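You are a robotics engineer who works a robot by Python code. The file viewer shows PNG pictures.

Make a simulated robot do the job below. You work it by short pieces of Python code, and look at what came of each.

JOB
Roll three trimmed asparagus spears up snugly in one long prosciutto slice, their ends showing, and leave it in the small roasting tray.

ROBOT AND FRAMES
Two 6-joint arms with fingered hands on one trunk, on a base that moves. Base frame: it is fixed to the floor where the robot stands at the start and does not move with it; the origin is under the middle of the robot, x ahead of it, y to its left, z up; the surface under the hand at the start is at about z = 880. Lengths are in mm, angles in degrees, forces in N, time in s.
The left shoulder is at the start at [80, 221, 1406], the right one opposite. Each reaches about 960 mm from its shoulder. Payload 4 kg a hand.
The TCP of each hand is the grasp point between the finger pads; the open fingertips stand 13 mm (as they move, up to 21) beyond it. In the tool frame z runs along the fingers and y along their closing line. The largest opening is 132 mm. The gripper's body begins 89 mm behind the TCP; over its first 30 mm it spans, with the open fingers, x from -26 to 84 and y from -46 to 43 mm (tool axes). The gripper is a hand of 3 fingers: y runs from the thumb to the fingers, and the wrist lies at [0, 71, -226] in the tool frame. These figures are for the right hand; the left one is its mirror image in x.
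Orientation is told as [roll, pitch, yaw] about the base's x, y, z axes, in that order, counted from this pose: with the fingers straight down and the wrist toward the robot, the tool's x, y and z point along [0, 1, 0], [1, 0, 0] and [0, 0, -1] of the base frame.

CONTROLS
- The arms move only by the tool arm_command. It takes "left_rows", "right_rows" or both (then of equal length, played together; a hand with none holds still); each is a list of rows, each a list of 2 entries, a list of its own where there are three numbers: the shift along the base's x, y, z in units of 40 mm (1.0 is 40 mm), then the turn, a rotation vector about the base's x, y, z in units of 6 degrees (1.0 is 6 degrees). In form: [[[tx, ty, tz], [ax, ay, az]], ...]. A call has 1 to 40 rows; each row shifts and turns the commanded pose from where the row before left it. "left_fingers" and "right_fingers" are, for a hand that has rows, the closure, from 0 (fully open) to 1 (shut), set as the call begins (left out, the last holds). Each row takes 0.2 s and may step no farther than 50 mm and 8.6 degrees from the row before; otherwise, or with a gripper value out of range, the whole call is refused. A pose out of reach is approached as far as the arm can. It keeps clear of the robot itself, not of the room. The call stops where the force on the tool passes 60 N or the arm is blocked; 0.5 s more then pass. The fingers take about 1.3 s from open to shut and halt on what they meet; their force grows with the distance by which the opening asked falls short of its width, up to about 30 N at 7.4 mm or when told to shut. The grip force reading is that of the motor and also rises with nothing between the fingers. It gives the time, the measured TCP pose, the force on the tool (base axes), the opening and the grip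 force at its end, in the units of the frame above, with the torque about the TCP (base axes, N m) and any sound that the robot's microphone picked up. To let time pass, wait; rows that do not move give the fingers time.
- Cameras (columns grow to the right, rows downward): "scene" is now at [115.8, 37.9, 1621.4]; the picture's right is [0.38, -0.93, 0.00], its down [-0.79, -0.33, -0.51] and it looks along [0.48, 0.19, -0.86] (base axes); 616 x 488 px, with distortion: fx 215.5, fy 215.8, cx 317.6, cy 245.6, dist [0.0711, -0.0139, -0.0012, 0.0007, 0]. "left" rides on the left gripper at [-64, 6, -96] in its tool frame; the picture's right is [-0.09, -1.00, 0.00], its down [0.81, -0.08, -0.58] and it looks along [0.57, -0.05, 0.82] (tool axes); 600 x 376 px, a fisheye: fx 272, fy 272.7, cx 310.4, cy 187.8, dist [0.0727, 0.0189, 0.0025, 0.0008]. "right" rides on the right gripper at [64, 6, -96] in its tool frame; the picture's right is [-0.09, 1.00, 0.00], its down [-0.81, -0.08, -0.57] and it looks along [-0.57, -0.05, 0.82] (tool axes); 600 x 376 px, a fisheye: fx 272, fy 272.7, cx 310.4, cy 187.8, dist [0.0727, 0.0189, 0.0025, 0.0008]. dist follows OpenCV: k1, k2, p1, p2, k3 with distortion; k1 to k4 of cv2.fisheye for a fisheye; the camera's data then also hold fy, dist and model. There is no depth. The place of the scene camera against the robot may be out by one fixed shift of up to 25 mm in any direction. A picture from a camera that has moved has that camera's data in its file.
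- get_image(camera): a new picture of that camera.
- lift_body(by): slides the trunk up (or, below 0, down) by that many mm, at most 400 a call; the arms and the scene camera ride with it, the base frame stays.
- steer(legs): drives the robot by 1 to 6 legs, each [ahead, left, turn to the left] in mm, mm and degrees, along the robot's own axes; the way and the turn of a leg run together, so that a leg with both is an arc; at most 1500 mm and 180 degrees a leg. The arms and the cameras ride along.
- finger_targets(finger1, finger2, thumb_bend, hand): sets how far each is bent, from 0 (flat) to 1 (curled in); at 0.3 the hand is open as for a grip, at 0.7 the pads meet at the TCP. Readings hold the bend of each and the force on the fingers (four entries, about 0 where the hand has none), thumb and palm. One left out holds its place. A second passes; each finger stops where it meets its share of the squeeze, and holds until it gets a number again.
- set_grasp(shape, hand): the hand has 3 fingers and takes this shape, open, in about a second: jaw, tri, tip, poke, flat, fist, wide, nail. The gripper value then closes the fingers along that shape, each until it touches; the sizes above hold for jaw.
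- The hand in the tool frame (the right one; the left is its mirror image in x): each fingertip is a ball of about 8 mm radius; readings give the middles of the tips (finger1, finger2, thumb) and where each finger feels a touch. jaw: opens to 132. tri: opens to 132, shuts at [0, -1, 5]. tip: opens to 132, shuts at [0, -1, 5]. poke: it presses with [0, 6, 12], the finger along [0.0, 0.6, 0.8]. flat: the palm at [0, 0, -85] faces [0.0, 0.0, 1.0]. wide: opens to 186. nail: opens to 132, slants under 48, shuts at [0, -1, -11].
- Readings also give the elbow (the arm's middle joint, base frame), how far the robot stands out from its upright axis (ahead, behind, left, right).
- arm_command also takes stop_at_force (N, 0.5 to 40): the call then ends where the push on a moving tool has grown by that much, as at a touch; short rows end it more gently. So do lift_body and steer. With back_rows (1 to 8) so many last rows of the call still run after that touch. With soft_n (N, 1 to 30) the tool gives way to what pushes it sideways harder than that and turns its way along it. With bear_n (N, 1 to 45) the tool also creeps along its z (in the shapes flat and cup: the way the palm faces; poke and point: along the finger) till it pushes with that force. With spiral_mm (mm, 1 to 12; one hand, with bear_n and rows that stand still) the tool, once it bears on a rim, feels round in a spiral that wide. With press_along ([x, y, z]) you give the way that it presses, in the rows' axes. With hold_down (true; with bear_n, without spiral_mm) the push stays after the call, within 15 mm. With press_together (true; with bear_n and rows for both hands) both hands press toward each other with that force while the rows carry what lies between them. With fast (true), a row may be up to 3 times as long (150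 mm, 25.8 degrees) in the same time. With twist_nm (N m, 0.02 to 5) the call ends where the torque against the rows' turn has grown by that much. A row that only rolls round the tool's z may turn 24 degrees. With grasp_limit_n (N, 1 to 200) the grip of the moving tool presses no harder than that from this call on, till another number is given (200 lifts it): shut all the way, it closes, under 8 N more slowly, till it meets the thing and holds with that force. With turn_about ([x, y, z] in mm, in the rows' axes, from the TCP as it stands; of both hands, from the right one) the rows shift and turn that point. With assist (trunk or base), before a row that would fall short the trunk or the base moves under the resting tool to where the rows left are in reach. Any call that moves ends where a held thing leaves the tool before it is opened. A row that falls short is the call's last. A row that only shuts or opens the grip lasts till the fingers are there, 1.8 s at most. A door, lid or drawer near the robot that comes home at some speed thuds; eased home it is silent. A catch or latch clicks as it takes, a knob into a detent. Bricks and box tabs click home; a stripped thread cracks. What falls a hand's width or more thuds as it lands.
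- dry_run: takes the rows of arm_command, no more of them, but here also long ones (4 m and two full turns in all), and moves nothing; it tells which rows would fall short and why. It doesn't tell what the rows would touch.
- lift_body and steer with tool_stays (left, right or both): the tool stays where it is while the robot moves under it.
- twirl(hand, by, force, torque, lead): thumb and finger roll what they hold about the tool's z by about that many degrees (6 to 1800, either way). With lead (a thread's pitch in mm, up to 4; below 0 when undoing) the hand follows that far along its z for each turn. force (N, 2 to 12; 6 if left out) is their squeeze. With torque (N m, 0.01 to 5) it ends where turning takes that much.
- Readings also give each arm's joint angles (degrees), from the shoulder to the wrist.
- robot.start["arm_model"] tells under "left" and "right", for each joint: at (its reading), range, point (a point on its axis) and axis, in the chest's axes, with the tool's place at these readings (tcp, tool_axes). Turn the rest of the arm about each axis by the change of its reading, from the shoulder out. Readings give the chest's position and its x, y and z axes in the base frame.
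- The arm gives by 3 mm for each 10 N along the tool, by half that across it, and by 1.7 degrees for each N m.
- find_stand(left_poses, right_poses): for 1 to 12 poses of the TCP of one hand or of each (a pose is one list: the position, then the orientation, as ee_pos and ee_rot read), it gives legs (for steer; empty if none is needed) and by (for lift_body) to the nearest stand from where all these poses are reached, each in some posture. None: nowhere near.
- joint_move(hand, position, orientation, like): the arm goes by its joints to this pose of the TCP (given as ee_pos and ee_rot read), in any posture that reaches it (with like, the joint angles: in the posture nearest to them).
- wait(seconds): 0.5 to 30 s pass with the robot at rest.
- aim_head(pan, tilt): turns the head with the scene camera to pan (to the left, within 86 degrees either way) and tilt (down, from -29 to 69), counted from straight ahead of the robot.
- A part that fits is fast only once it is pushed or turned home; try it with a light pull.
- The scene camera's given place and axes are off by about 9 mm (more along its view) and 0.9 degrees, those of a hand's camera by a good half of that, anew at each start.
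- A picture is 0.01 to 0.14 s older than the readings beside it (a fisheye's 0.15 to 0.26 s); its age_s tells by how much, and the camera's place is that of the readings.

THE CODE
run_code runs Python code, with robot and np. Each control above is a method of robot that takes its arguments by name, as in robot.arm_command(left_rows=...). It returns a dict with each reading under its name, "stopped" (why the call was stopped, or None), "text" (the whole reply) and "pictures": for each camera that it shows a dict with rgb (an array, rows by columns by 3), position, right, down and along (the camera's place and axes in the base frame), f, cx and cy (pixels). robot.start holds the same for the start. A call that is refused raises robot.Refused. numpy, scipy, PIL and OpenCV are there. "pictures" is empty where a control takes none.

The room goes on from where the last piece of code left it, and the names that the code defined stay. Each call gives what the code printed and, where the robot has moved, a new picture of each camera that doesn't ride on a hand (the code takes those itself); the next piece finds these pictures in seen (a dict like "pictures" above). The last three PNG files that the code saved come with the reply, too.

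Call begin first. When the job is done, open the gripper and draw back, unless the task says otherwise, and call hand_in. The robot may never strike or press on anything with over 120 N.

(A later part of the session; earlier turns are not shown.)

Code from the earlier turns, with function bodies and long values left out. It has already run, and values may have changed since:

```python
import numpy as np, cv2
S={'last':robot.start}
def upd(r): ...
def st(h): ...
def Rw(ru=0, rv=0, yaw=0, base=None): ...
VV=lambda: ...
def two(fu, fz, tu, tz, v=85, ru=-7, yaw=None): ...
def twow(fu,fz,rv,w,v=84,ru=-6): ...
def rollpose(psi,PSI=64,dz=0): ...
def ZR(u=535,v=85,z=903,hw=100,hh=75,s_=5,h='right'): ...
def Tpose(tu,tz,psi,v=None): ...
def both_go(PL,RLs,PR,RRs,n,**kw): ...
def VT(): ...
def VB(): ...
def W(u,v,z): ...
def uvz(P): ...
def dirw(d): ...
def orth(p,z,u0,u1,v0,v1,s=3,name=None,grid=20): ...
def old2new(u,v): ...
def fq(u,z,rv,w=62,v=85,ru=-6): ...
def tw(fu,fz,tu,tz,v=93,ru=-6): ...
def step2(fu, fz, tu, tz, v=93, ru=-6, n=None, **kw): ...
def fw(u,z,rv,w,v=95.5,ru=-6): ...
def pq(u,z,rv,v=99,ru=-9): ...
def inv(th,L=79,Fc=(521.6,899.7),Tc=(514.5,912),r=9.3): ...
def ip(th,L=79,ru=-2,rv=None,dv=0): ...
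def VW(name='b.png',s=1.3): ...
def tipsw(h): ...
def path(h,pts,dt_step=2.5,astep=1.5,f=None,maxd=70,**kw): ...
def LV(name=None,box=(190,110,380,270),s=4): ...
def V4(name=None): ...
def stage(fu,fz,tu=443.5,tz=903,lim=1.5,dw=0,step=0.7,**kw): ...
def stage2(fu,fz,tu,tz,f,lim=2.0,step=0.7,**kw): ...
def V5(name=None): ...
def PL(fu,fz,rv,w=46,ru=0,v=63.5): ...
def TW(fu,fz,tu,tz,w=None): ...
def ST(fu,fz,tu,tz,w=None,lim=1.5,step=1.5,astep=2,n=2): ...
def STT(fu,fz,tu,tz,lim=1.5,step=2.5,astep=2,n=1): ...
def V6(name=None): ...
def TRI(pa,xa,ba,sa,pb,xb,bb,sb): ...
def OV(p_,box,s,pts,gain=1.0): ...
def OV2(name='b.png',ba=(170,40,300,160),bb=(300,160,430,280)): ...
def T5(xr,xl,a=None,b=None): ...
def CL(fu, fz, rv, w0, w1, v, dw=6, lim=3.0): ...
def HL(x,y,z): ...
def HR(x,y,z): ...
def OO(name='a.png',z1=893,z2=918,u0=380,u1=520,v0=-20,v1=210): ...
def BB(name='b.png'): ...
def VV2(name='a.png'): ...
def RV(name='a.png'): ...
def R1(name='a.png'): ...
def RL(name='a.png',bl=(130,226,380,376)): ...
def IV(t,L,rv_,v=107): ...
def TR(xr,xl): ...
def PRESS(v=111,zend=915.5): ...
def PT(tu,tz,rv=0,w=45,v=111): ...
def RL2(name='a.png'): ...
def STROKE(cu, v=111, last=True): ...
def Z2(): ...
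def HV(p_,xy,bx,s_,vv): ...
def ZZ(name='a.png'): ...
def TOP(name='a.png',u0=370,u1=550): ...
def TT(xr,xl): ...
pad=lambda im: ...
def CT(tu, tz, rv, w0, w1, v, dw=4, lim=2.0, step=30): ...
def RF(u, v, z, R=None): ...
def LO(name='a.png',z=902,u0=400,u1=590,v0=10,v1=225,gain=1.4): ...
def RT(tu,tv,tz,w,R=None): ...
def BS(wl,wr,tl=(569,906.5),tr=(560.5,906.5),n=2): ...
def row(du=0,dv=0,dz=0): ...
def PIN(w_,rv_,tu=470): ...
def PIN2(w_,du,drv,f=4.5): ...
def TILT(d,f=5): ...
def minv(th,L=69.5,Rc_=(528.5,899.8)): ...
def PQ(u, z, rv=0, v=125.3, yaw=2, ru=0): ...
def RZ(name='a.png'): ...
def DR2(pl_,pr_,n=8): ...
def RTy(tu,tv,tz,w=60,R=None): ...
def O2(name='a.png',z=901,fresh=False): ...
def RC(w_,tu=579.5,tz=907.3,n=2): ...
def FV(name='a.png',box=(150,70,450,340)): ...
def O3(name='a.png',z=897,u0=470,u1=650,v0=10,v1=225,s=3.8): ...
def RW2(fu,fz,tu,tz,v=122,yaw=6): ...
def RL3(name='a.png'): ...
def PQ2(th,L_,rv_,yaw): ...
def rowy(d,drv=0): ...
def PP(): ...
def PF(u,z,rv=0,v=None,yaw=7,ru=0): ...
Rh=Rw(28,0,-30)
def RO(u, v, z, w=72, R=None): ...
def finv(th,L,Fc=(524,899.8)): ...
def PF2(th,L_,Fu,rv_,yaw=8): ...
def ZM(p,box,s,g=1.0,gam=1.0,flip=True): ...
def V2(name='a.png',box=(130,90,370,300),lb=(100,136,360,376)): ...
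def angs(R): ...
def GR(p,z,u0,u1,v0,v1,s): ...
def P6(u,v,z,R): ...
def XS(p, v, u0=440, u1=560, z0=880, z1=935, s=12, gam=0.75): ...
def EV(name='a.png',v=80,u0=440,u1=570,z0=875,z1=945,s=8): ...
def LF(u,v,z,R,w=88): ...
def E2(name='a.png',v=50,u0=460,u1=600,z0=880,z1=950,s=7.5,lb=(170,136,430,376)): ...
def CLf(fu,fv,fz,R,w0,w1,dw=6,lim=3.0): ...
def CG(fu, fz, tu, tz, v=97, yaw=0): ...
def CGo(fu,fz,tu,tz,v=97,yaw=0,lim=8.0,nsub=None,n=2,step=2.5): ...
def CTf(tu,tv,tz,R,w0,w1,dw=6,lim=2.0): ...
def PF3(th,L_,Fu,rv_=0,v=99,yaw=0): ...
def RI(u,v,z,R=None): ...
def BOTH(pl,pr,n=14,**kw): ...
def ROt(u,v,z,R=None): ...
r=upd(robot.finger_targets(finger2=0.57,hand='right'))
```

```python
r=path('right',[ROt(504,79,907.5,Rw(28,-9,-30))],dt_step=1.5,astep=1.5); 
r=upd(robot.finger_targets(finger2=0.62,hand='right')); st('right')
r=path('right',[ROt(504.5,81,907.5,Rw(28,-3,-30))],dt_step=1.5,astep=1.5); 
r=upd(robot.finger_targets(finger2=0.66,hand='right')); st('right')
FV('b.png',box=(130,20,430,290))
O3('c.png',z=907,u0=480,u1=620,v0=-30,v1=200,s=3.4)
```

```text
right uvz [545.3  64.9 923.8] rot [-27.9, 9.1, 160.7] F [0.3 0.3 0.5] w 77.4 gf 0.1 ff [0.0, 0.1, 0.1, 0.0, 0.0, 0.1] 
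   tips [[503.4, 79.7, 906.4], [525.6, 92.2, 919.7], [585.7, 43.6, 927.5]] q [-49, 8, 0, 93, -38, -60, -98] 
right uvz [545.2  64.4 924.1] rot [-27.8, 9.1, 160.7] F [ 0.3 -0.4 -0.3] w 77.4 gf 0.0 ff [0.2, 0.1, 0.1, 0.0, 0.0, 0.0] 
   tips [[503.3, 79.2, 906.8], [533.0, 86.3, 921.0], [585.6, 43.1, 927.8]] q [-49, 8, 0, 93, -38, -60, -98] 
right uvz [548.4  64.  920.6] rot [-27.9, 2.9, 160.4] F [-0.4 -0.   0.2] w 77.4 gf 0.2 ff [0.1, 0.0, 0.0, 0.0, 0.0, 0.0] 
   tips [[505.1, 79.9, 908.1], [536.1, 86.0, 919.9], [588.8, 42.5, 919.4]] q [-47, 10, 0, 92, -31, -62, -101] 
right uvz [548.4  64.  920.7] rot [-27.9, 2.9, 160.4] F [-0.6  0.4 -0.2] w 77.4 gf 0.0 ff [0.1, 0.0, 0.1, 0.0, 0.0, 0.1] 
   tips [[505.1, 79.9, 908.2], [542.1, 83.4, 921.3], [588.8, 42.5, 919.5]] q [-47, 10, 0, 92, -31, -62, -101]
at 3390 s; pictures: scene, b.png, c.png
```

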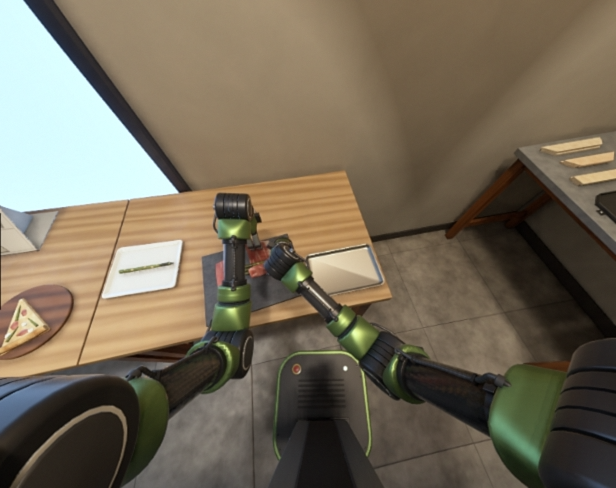

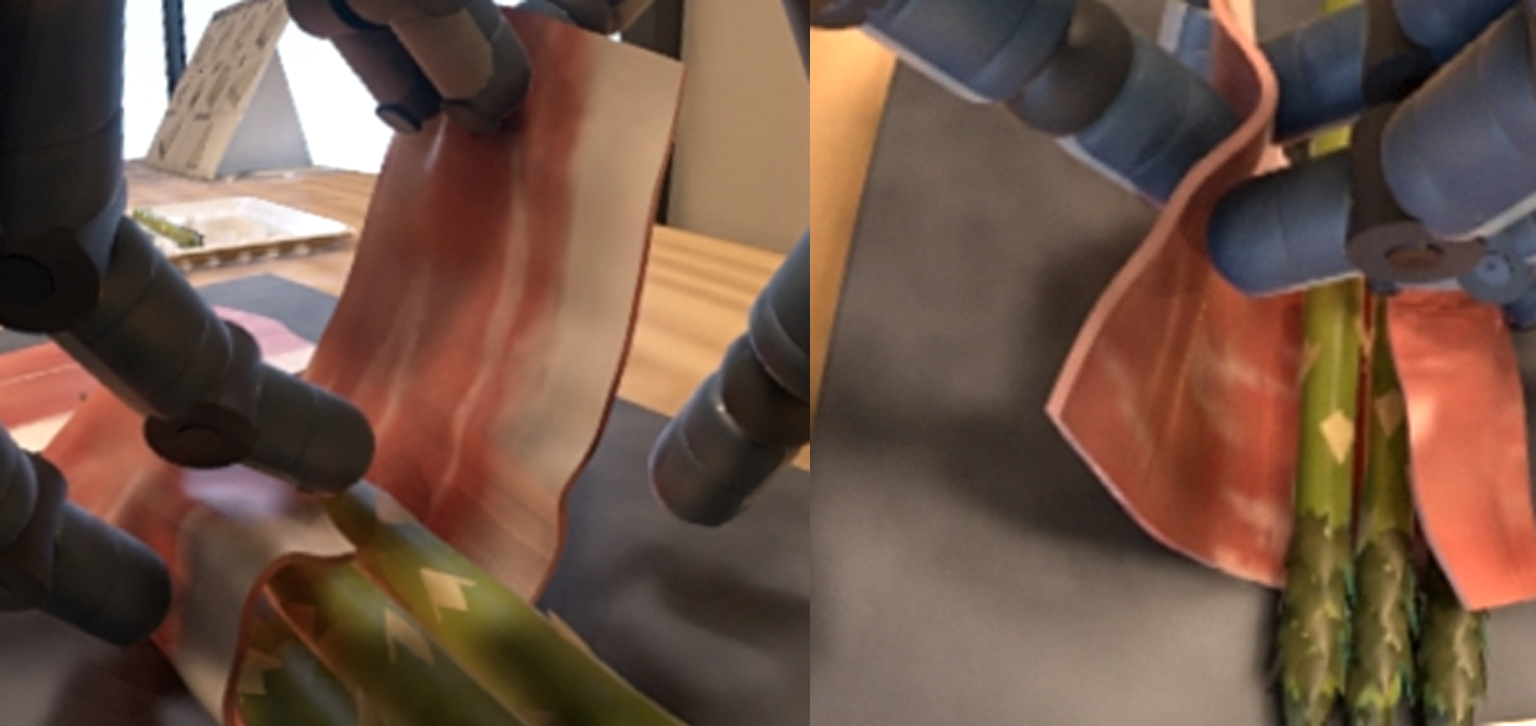

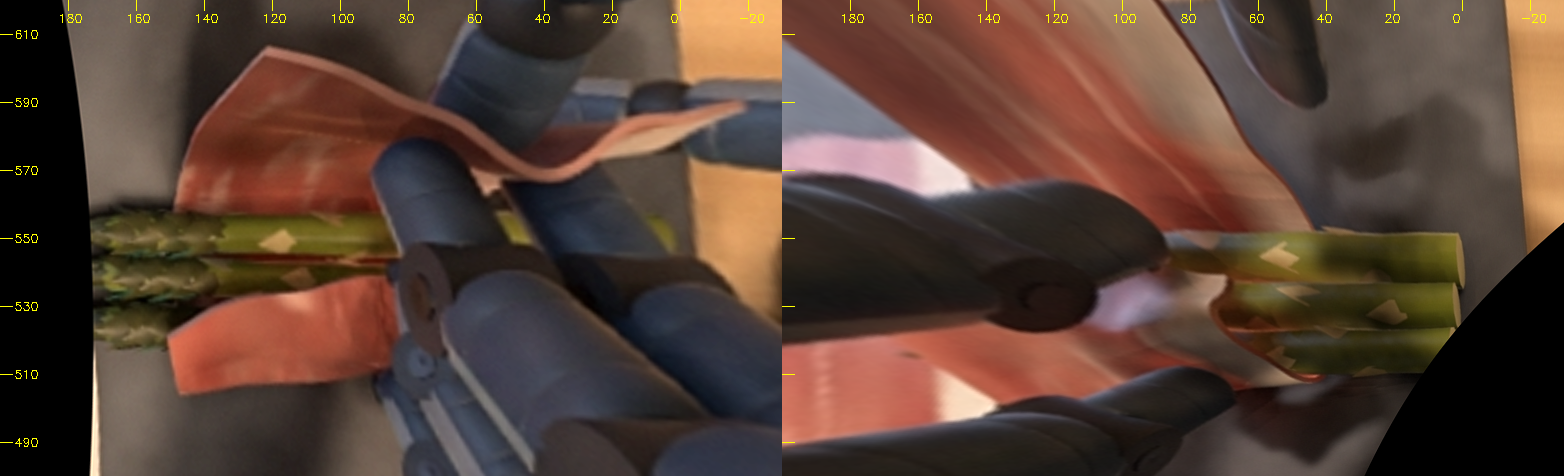

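```python
r=path('left',[PF3(68,86,555,10)],dt_step=1.5); print(r['stopped'],PP())
r=path('right',[ROt(509,82,914,Rw(28,-3,-30)),ROt(515,85,918.5,Rw(28,-3,-30))],dt_step=1.2,astep=1.5); print(r['stopped'])
FV('a.png',box=(60,20,360,290))
for i in range(4):
    r=upd(robot.finger_targets(finger2=0.53,hand='right'))
    if r['right_bend'][1]<0.54: break
st('right')
FV('b.png',box=(60,20,360,290))
```

```text
left uvz [593.9 100.4 972.2] rot [-0.2, -10.1, -169.7] F [-0.3  0.4 -0.2] w 5.6 gf 7.8 ff [0.0, 0.0, 0.1, 0.0, 0.1, 0.0] 
   tips [[586.2, 111.7, 969.9], [585.3, 89.3, 970.7], [599.6, 100.4, 970.5]] q [0, 10, 0, 108, -6, -88, -169] 
None [590.7 100.4 968.4]
right uvz [558.6  69.3 931.8] rot [-28.4, 2.8, 160.3] F [ 0.9  1.2 -0.5] w 77.3 gf 0.0 ff [0.1, 0.0, 0.0, 0.0, 0.0, 0.1] 
   tips [[515.3, 85.4, 919.3], [552.3, 88.5, 931.9], [598.9, 47.8, 930.5]] q [-46, 12, 0, 91, -30, -63, -102] 
None
right uvz [558.7  69.3 931.8] rot [-28.4, 2.8, 160.3] F [-0.1  0.2 -0.4] w 77.3 gf 0.0 ff [0.1, 0.1, 0.0, 0.1, 0.0, 0.1] 
   tips [[515.4, 85.4, 919.3], [541.9, 94.7, 930.8], [599.0, 47.8, 930.5]] q [-46, 12, 0, 91, -30, -63, -102]
at 3401 s; pictures: scene, a.png, b.png
```

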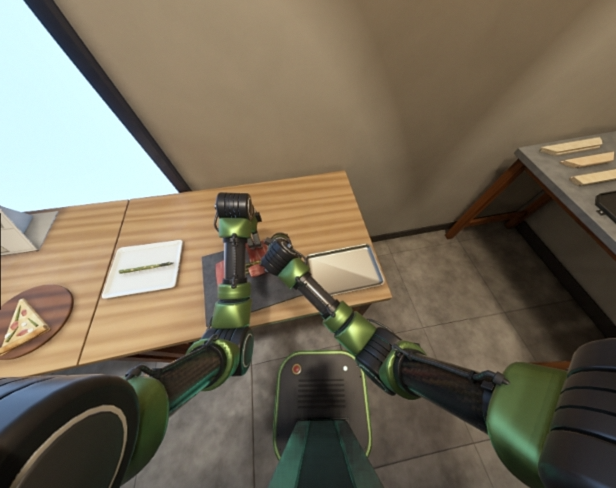

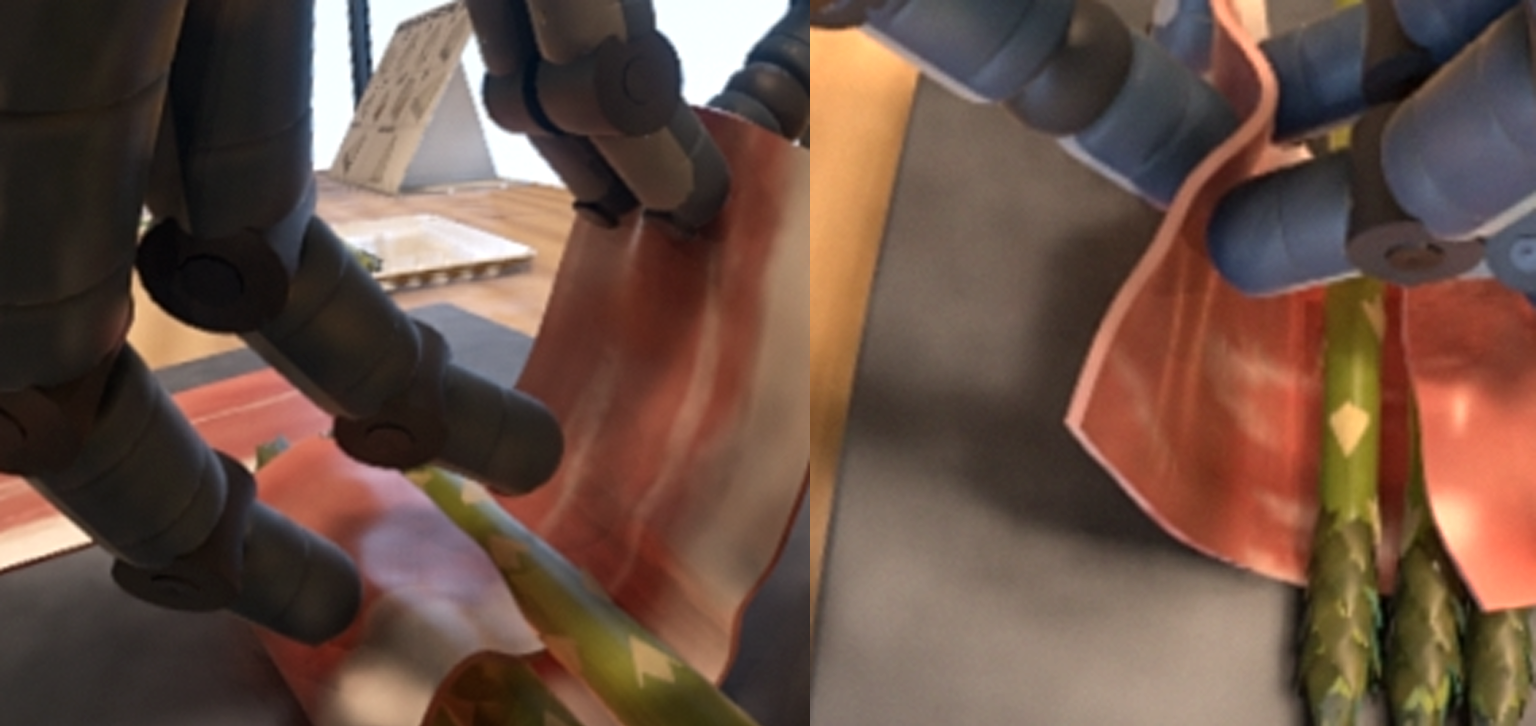

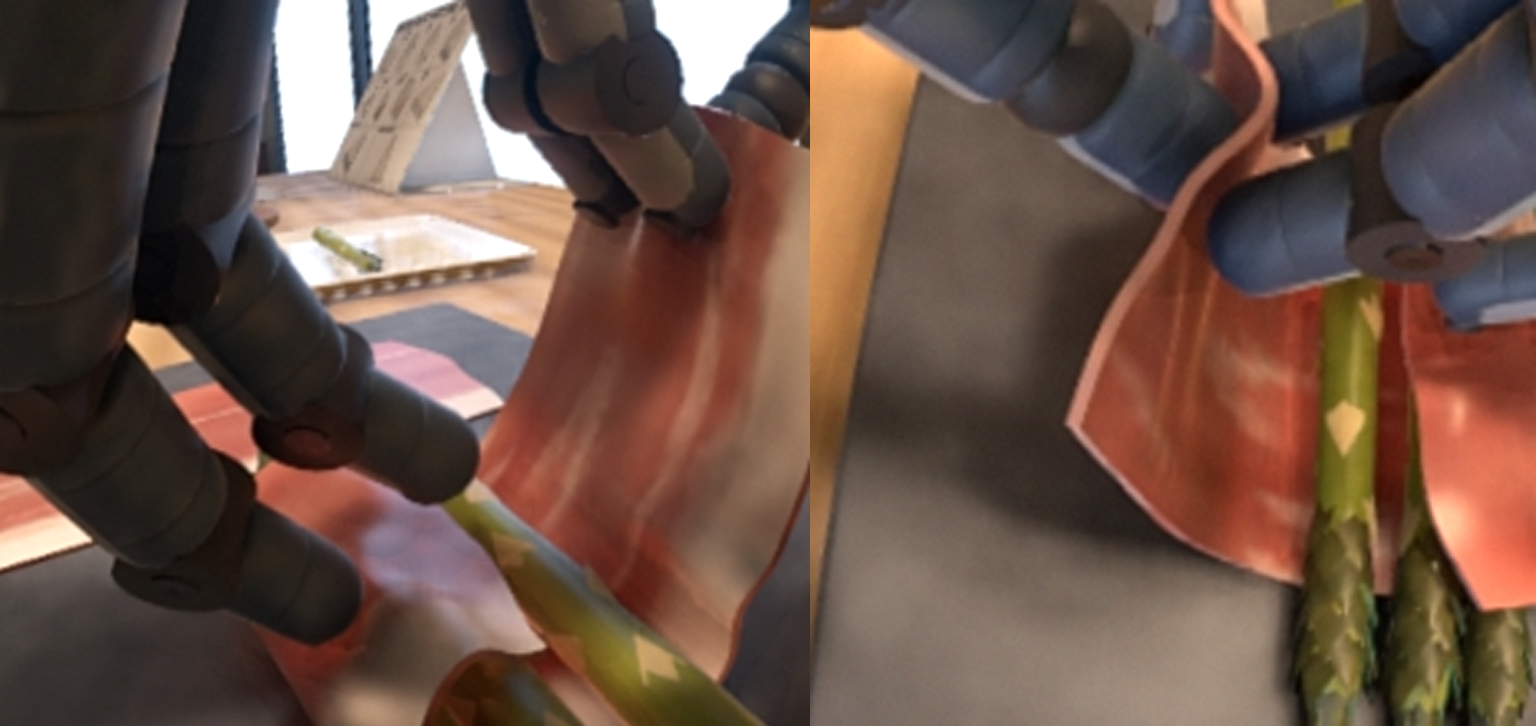

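```python
Rh3=Rw(28,-3,-30)
r=path('right',[ROt(521,87,917.5,Rh3),ROt(531,88,917.3,Rh3)],dt_step=1.2,astep=1.5); print(r['stopped'])
FV('a.png',box=(60,20,360,290))
O3('c.png',z=907,u0=480,u1=620,v0=-30,v1=200,s=3.4)
```

```text
right uvz [575.7  72.4 930.5] rot [-27.9, 2.9, 160.4] F [0.6 0.8 2.6] w 75.0 gf 0.1 ff [0.0, 0.1, 0.0, 0.1, 0.0, 0.0] 
   tips [[534.0, 86.9, 918.4], [551.0, 101.2, 930.4], [616.1, 50.8, 929.3]] q [-46, 14, 0, 88, -30, -62, -102] 
None
at 3406 s; pictures: scene, a.png, c.png
```

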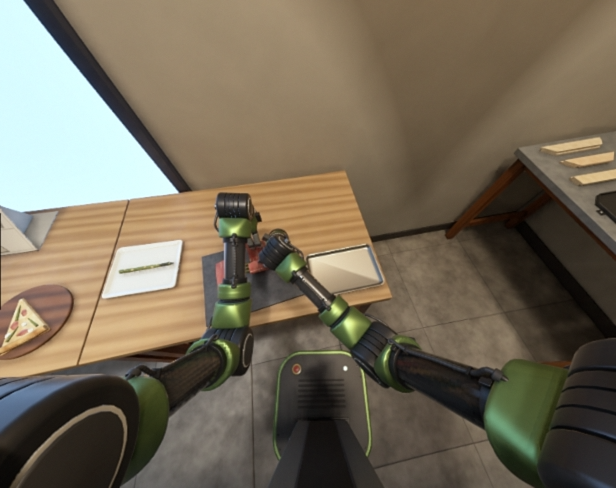

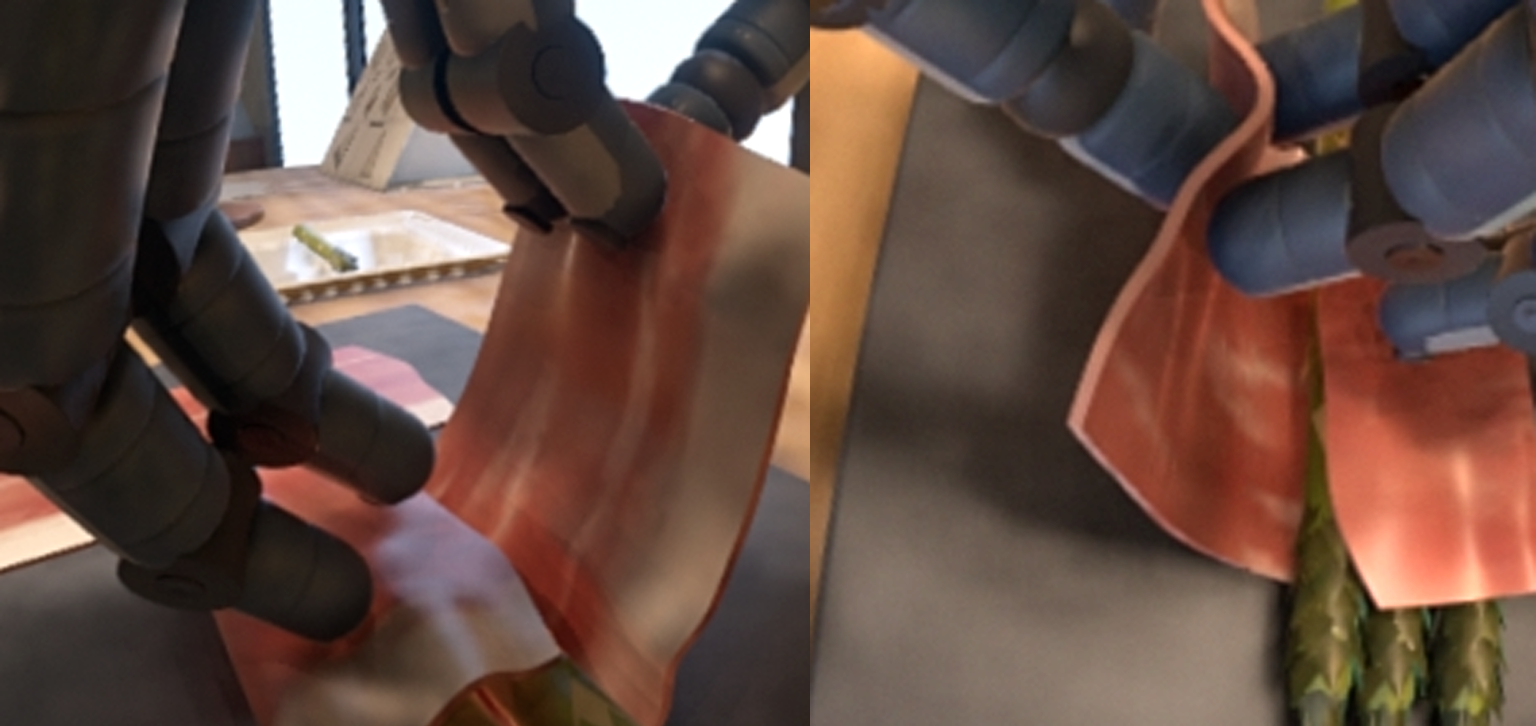

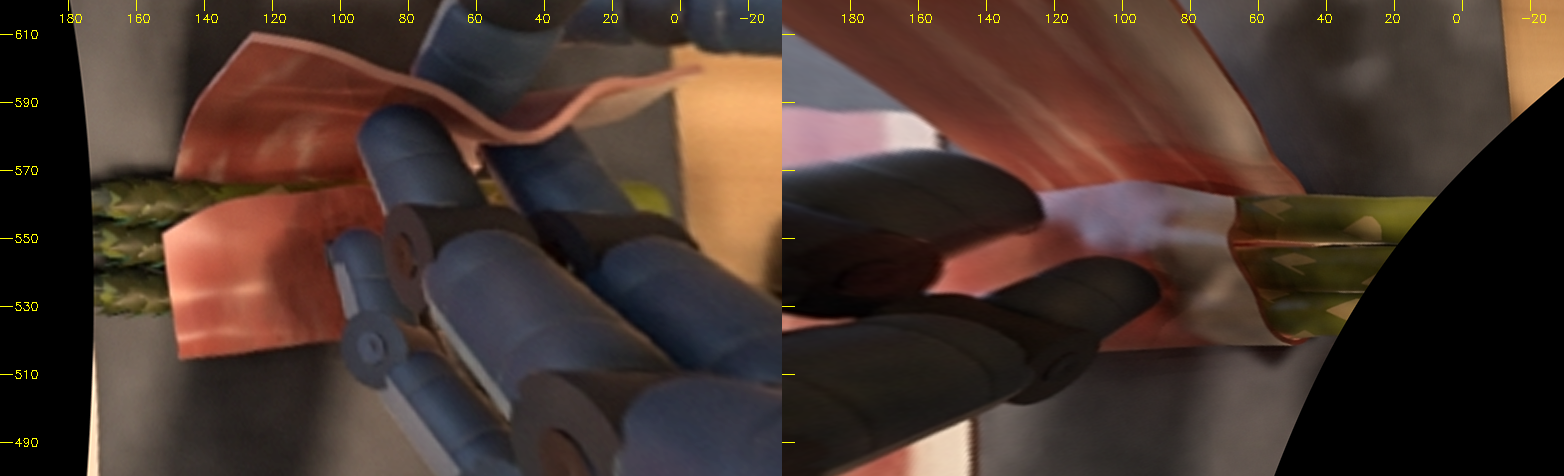

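```python
r=path('right',[ROt(533,87,927,Rh3)],dt_step=2); print(r['stopped'])
for i in range(4):
    r=upd(robot.finger_targets(finger2=0.61,hand='right'))
    if r['right_bend'][1]>0.60: break
r=path('right',[ROt(508,90,922,Rh),ROt(508,90,912,Rh)],dt_step=2.5); print(r['stopped'])
r=path('left',[PF3(72,86,559,10)],dt_step=1.5); print(r['stopped'],PP())
FV('a.png',box=(100,20,400,290))
O3('c.png',z=907,u0=480,u1=620,v0=-30,v1=200,s=3.4)
```

```text
right uvz [575.  72. 938.] rot [-27.9, 3.1, 160.9] F [ 0.8  0.1 -0.1] w 75.1 gf 0.0 ff [0.0, 0.1, 0.1, 0.0, 0.0, 0.0] 
   tips [[533.8, 86.6, 924.9], [550.1, 100.6, 937.7], [615.6, 50.8, 936.9]] q [-46, 14, 0, 89, -30, -62, -104] 
None
right uvz [548.3  75.3 922.8] rot [-28.3, 0.2, 160.6] F [0.3 0.1 0.6] w 75.1 gf 0.0 ff [0.0, 0.0, 0.0, 0.0, 0.0, 0.1] 
   tips [[506.7, 90.5, 911.9], [535.4, 98.0, 924.0], [588.7, 54.0, 919.4]] q [-47, 12, 0, 91, -28, -63, -102] 
None
left uvz [594.1  98.  971.5] rot [0.1, -9.6, -169.3] F [-0.4 -0.2 -0.8] w 4.8 gf 7.9 ff [0.0, 0.0, 0.0, 0.0, 0.1, 0.0] 
   tips [[586.3, 109.3, 969.0], [585.9, 86.2, 969.3], [599.8, 98.0, 969.8]] q [-1, 10, 0, 108, -7, -88, -168] 
None [590.9  98.  967.7]
at 3416 s; pictures: scene, a.png, c.png
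```

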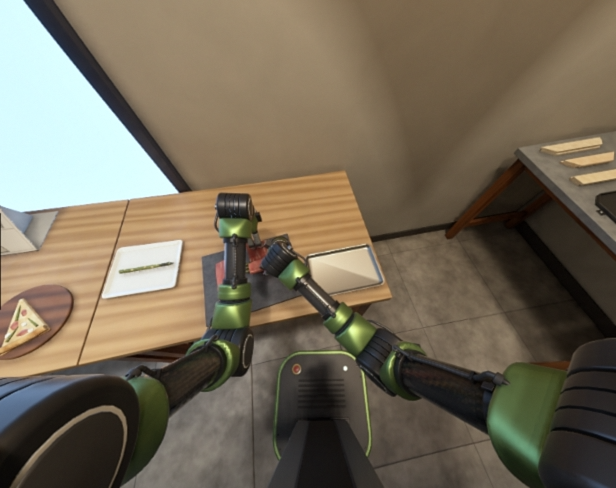

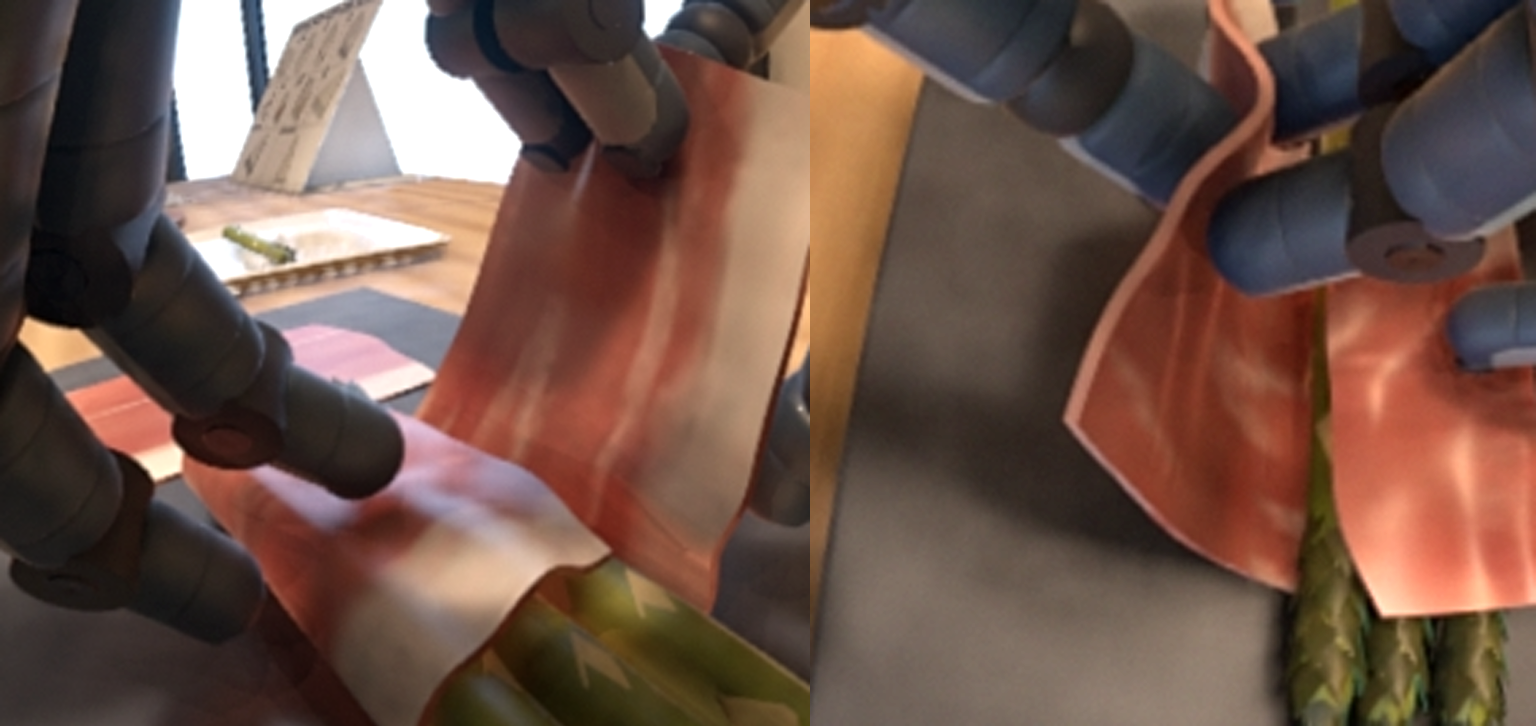

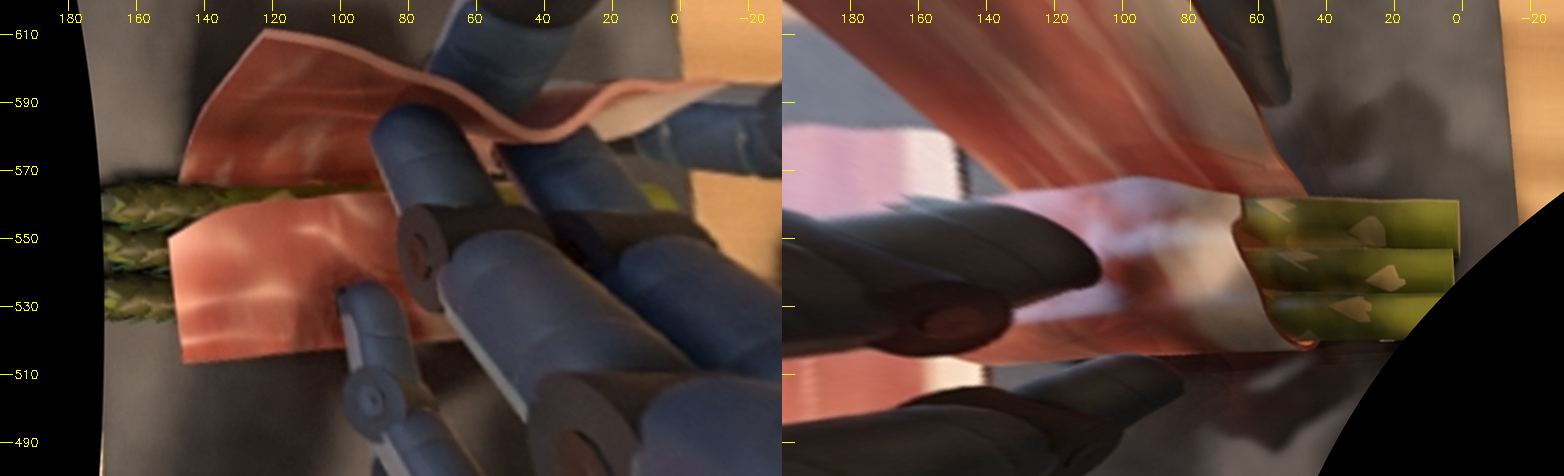

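```python
def FT(**k):
    for i in range(7):
        r=upd(robot.finger_targets(hand='right',**k))
        idx={'finger1':0,'finger2':1,'thumb_bend':2}
        if all(abs(r['right_bend'][idx[n]]-x)<0.011 for n,x in k.items()): break
    st('right'); return r
r=path('right',[ROt(505,92,919,Rh)],dt_step=2.5)
FT(finger2=0.40)
Rh20=Rw(22,0,-30)
r=path('right',[RI(500,122,926,Rh20),RI(504,122,914,Rh20)],dt_step=2.5); print('out of reach' in r['text'])
FV('a.png',box=(60,20,360,290))
r=path('right',[RI(514,121,915,Rh20),RI(521,120,918,Rh20)],dt_step=1.5); print('out of reach' in r['text'])
O3('c.png',z=907,u0=480,u1=620,v0=-30,v1=200,s=3.4)
```

```text
right uvz [547.2  77.2 928.3] rot [-28.1, -0.4, 160.5] F [-0.3  0.4  0.8] w 75.1 gf 0.0 ff [0.1, 0.1, 0.1, 0.0, 0.0, 0.0] 
   tips [[505.5, 92.5, 917.8], [534.4, 100.0, 929.7], [587.5, 55.9, 924.4]] q [-47, 12, 0, 92, -28, -65, -102] 
right uvz [547.2  77.3 928.5] rot [-28.1, -0.4, 160.5] F [-0.5  0.1  0. ] w 75.1 gf 0.1 ff [0.1, 0.0, 0.1, 0.0, 0.0, 0.1] 
   tips [[505.5, 92.6, 918.0], [510.3, 115.4, 926.8], [587.5, 56.0, 924.6]] q [-47, 12, 0, 92, -28, -65, -102] 
right uvz [541.1  82.1 918.1] rot [-21.8, 0.1, 160.0] F [-0.3  0.7  0. ] w 75.1 gf 0.1 ff [0.1, 0.0, 0.0, 0.1, 0.0, 0.0] 
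   tips [[499.0, 96.7, 908.2], [498.4, 121.9, 917.7], [581.1, 60.1, 914.5]] q [-49, 15, 0, 88, -31, -70, -103] 
False
right uvz [563.5  81.3 919.2] rot [-22.2, -0.4, 160.6] F [0.2 0.1 0.6] w 75.5 gf 0.2 ff [0.0, 0.0, 0.0, 0.0, 0.0, 0.0] 
   tips [[520.6, 95.0, 909.5], [520.4, 120.7, 919.4], [603.7, 59.7, 915.2]] q [-47, 17, 0, 84, -29, -67, -104] 
False
at 3432 s; pictures: scene, a.png, c.png
```

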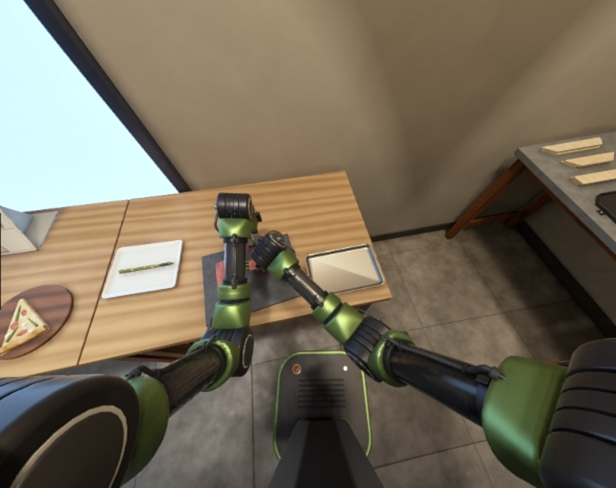

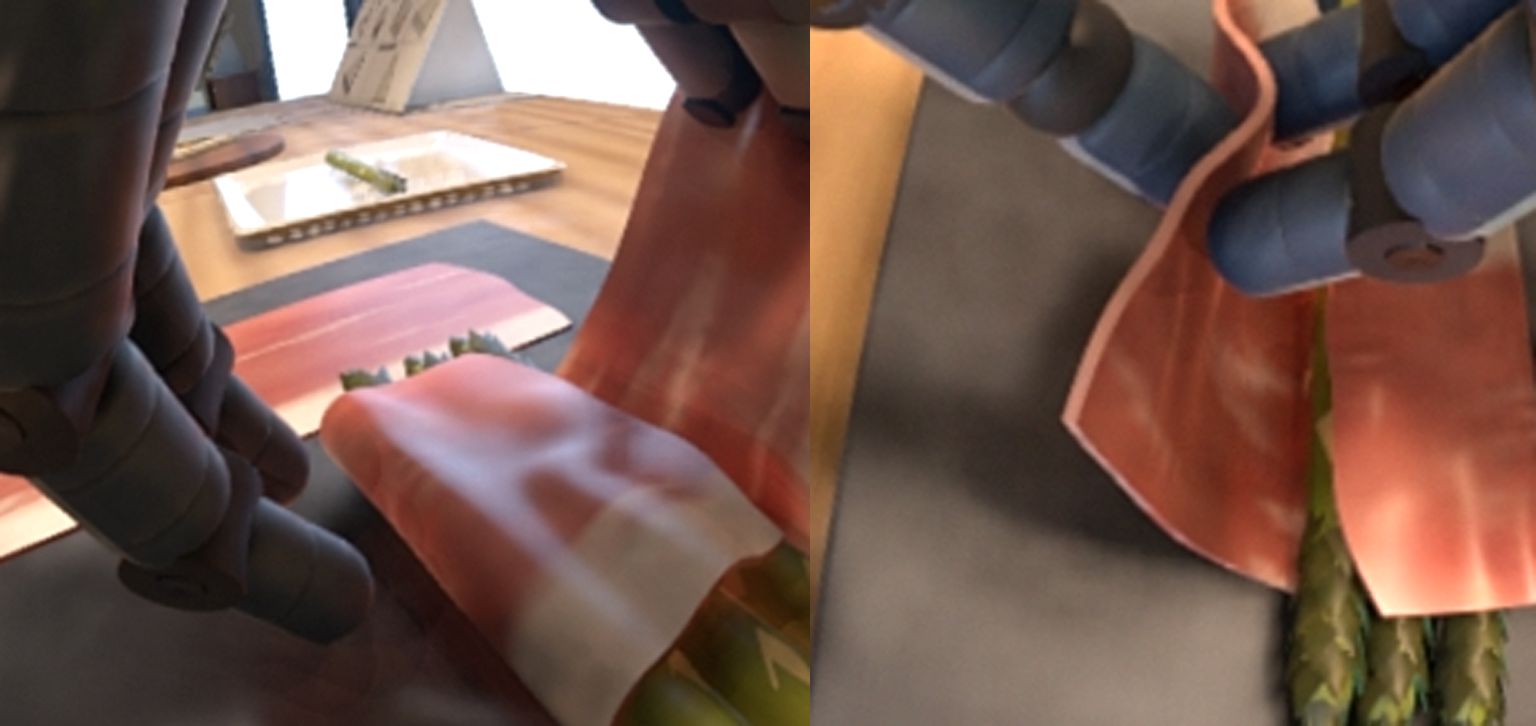

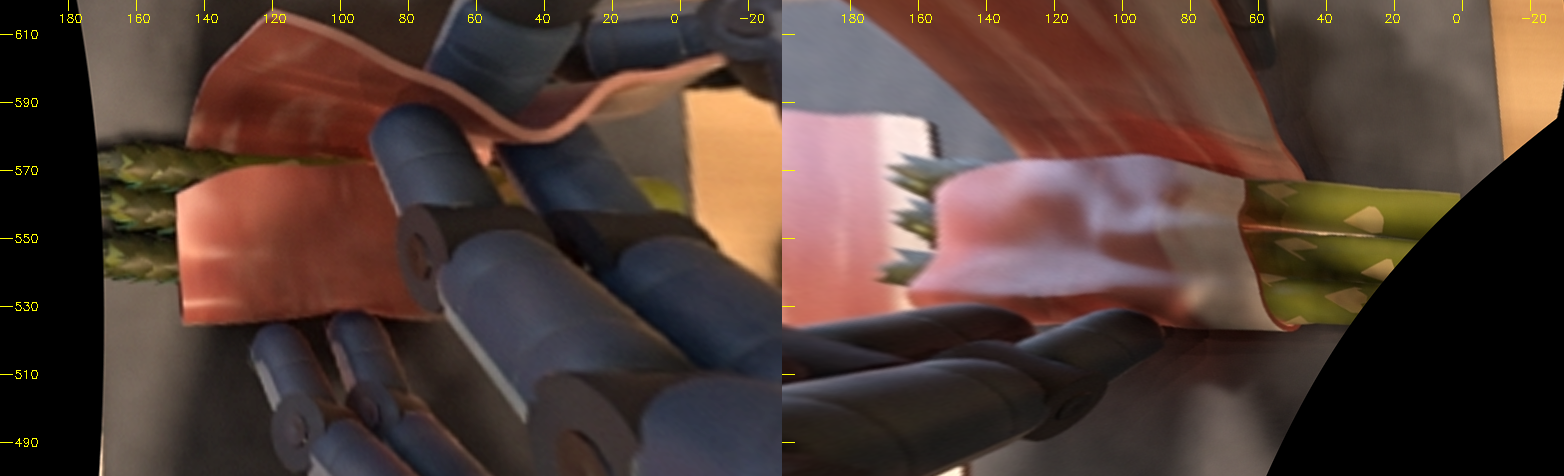

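```python
r=path('right',[ROt(508,88,912,Rh20),ROt(505,86,924,Rh)],dt_step=2.5)
FT(finger1=0.41,finger2=0.62)
r=path('left',[PF3(74,86,566,10,v=97,yaw=2)],dt_step=1.5); print(r['stopped'],PP())
r=path('right',[RI(553,96,928)],dt_step=3); print('out of reach' in r['text'])
r=path('right',[RI(553,96,915)],dt_step=1.0,stop_at_force=1.5); print(r['stopped'])
z_=tipsw('right')[1][2]; print(z_)
FV('a.png',box=(100,20,400,290))
r=BOTH(PF3(74,93,559,10,v=97,yaw=2),RI(539,96,z_-0.3),n=12)
FV('b.png',box=(100,20,400,290))
O3('c.png',z=907,u0=480,u1=620,v0=-30,v1=200,s=3.4)
```

```text
right uvz [548.   70.8 934.6] rot [-27.9, 0.3, 160.7] F [-0.1 -1.1  0.1] w 75.4 gf 0.1 ff [0.0, 0.1, 0.0, 0.0, 0.0, 0.0] 
   tips [[505.6, 85.3, 923.4], [504.8, 110.0, 935.3], [588.4, 49.5, 931.3]] q [-46, 11, 0, 93, -28, -65, -103] 
right uvz [548.   71.  934.6] rot [-27.9, 0.3, 160.7] F [0.8 0.6 0.1] w 86.0 gf 0.1 ff [0.0, 0.0, 0.0, 0.0, 0.0, 0.0] 
   tips [[496.2, 91.8, 922.9], [533.8, 95.5, 933.9], [588.4, 49.7, 931.3]] q [-46, 11, 0, 93, -28, -65, -103] 
left uvz [596.9  97.1 973.6] rot [0.1, -10.2, -167.6] F [-0.1 -0.2 -0.7] w 5.0 gf 8.1 ff [0.1, 0.0, 0.0, 0.0, 0.0, 0.0] 
   tips [[588.8, 108.1, 971.2], [589.0, 85.0, 971.5], [602.6, 97.3, 971.9]] q [-1, 10, 0, 107, -8, -89, -166] 
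None [593.7  97.  969.8]
right uvz [566.9  72.5 928.2] rot [-27.9, 0.3, 160.7] F [ 0.  -0.3 -0.1] w 86.0 gf 0.1 ff [0.1, 0.0, 0.0, 0.0, 0.0, 0.0] 
   tips [[515.1, 93.3, 916.5], [552.7, 97.0, 927.5], [607.3, 51.2, 924.9]] q [-45, 14, 0, 89, -27, -63, -104] 
False
right uvz [566.4  71.  918.7] rot [-28.1, -0.2, 160.2] F [ 0.6 -0.1  1.1] w 86.0 gf 0.0 ff [0.1, 0.1, 0.1, 0.0, 0.1, 0.1] 
   tips [[514.7, 92.4, 907.5], [552.4, 95.7, 918.2], [606.6, 49.5, 915.0]] q [-45, 14, 0, 88, -27, -62, -103] STOP stopped in row 13 (right hand): the force on the tool changed by as much as was asked; the commanded pose now lies on the row's line, as far along as the tool got
stopped in row 13 (right hand): the force on the tool changed by as much as was asked; the commanded pose now lies on the row's line, as far along as the tool got
918.227657062063
left uvz [593.2  95.8 980.8] rot [0.1, -10.2, -167.6] F [ 0.5  0.4 -1. ] w 5.0 gf 8.3 ff [0.0, 0.0, 0.1, 0.0, 0.0, 0.1] 
   tips [[585.1, 106.8, 978.4], [585.3, 83.7, 978.7], [598.9, 95.9, 979.1]] q [-1, 10, 0, 109, -8, -90, -166] 
right uvz [552.7  70.5 919.7] rot [-28.1, -0.2, 160.2] F [-0.6 -0.7 -0.1] w 86.0 gf 0.0 ff [0.0, 0.1, 0.0, 0.1, 0.0, 0.1] 
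   tips [[501.0, 91.9, 908.5], [537.4, 95.1, 918.4], [592.9, 48.9, 916.0]] q [-46, 12, 0, 90, -28, -63, -102] 
None False
at 3452 s; pictures: scene, a.png, b.png, c.png
```

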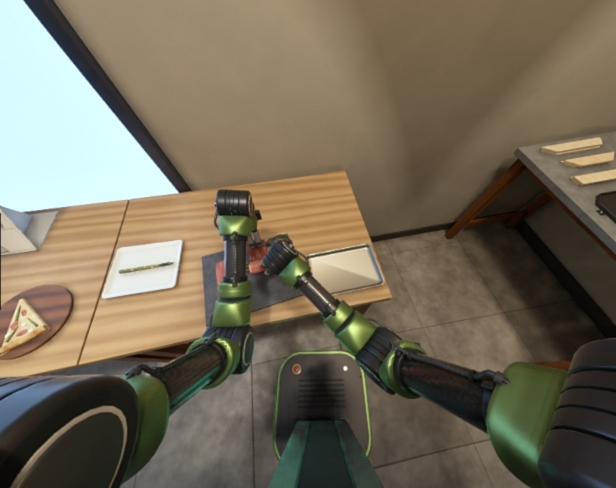

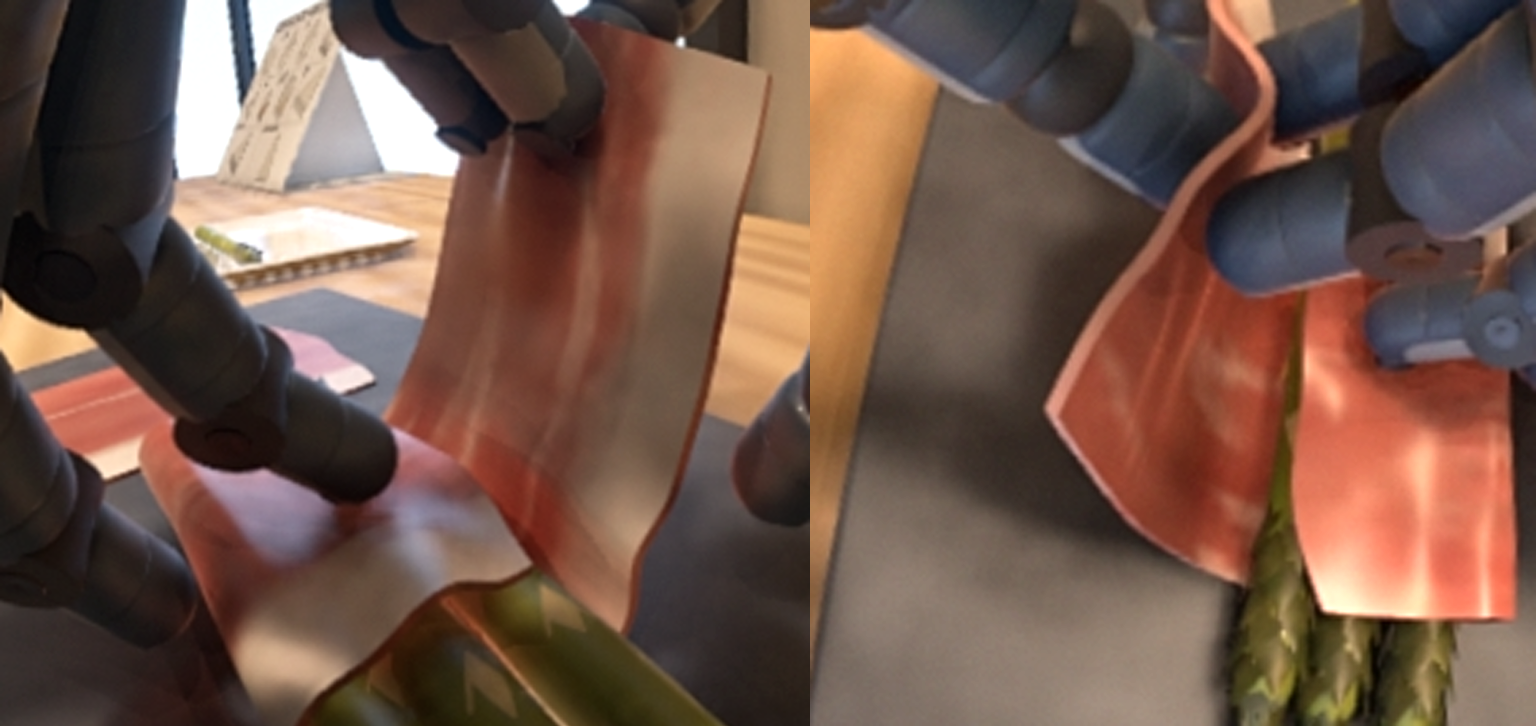

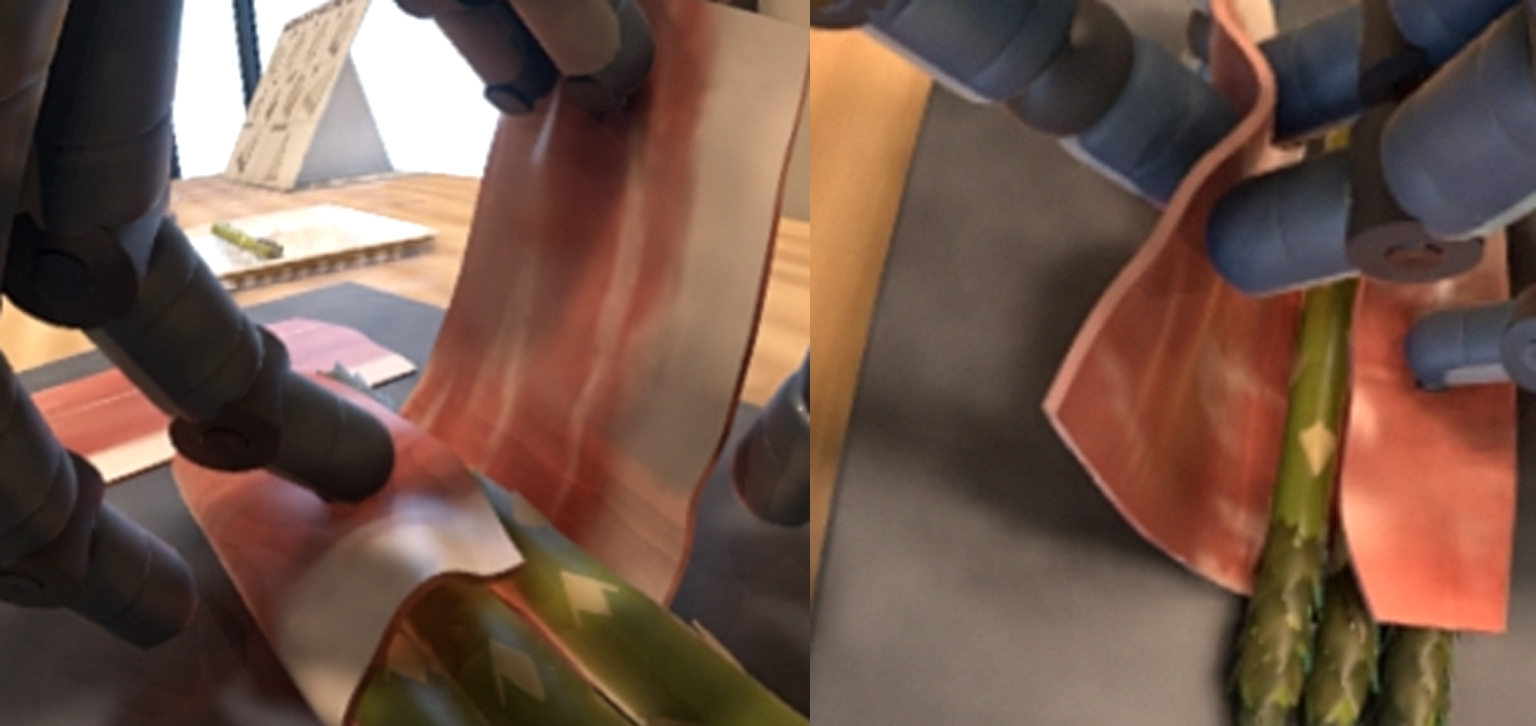

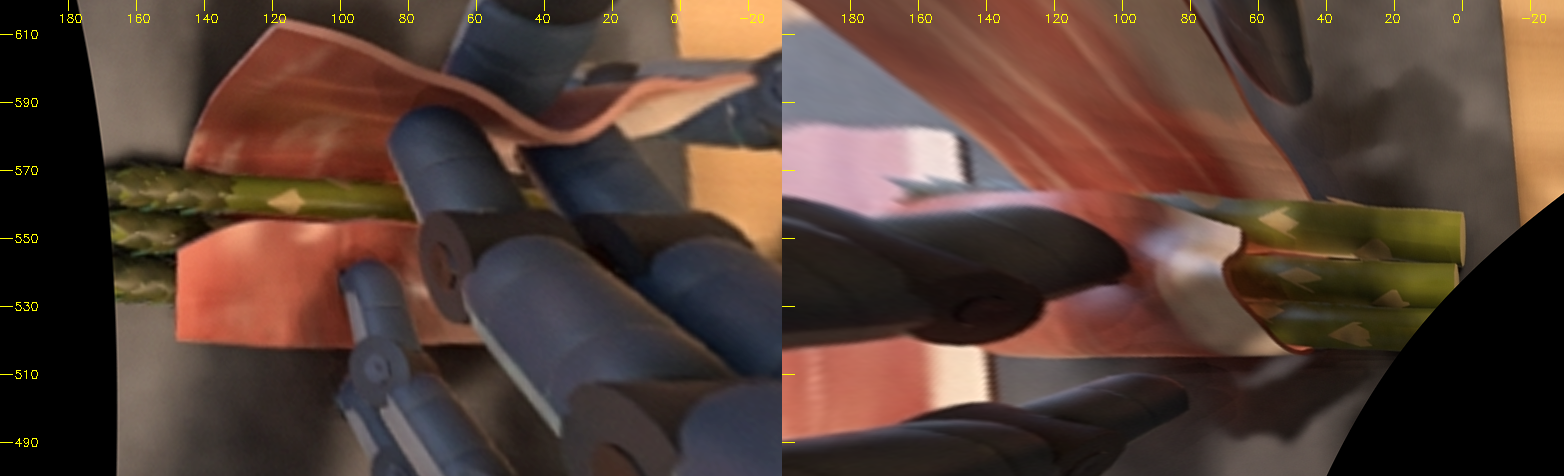

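```python
r=path('left',[PF3(76,89,562,10,v=97,yaw=2)],dt_step=1.5); print(r['stopped'],PP())
r=path('right',[RI(541,95,918.5),RI(546,95,919)],dt_step=1.0)
FT(finger1=0.465)
FV('b.png',box=(100,20,400,290))
O3('c.png',z=907,u0=480,u1=620,v0=-30,v1=200,s=3.4)
```

```text
left uvz [592.5  97.7 978. ] rot [-0.1, -9.6, -167.5] F [ 0.4 -0.6  0.4] w 5.0 gf 8.4 ff [0.0, 0.0, 0.0, 0.0, 0.0, 0.0] 
   tips [[584.4, 108.7, 975.6], [584.6, 85.6, 975.7], [598.2, 97.9, 976.3]] q [-1, 10, 0, 109, -8, -89, -167] 
None [589.3  97.6 974.2]
right uvz [560.5  70.2 918.9] rot [-28.1, 0.2, 160.7] F [0.5 1.2 0.5] w 86.0 gf 0.0 ff [0.0, 0.1, 0.0, 0.0, 0.0, 0.1] 
   tips [[508.6, 91.1, 907.3], [545.0, 94.7, 917.4], [600.9, 49.0, 915.5]] q [-45, 13, 0, 89, -28, -62, -103] 
right uvz [560.7  70.3 919. ] rot [-28.1, 0.2, 160.7] F [0.6 0.4 0.3] w 82.2 gf 0.0 ff [0.0, 0.1, 0.0, 0.1, 0.0, 0.1] 
   tips [[513.0, 88.0, 907.7], [545.2, 94.7, 917.5], [601.1, 49.0, 915.6]] q [-45, 13, 0, 89, -28, -62, -103]
at 3463 s; pictures: scene, b.png, c.png
```

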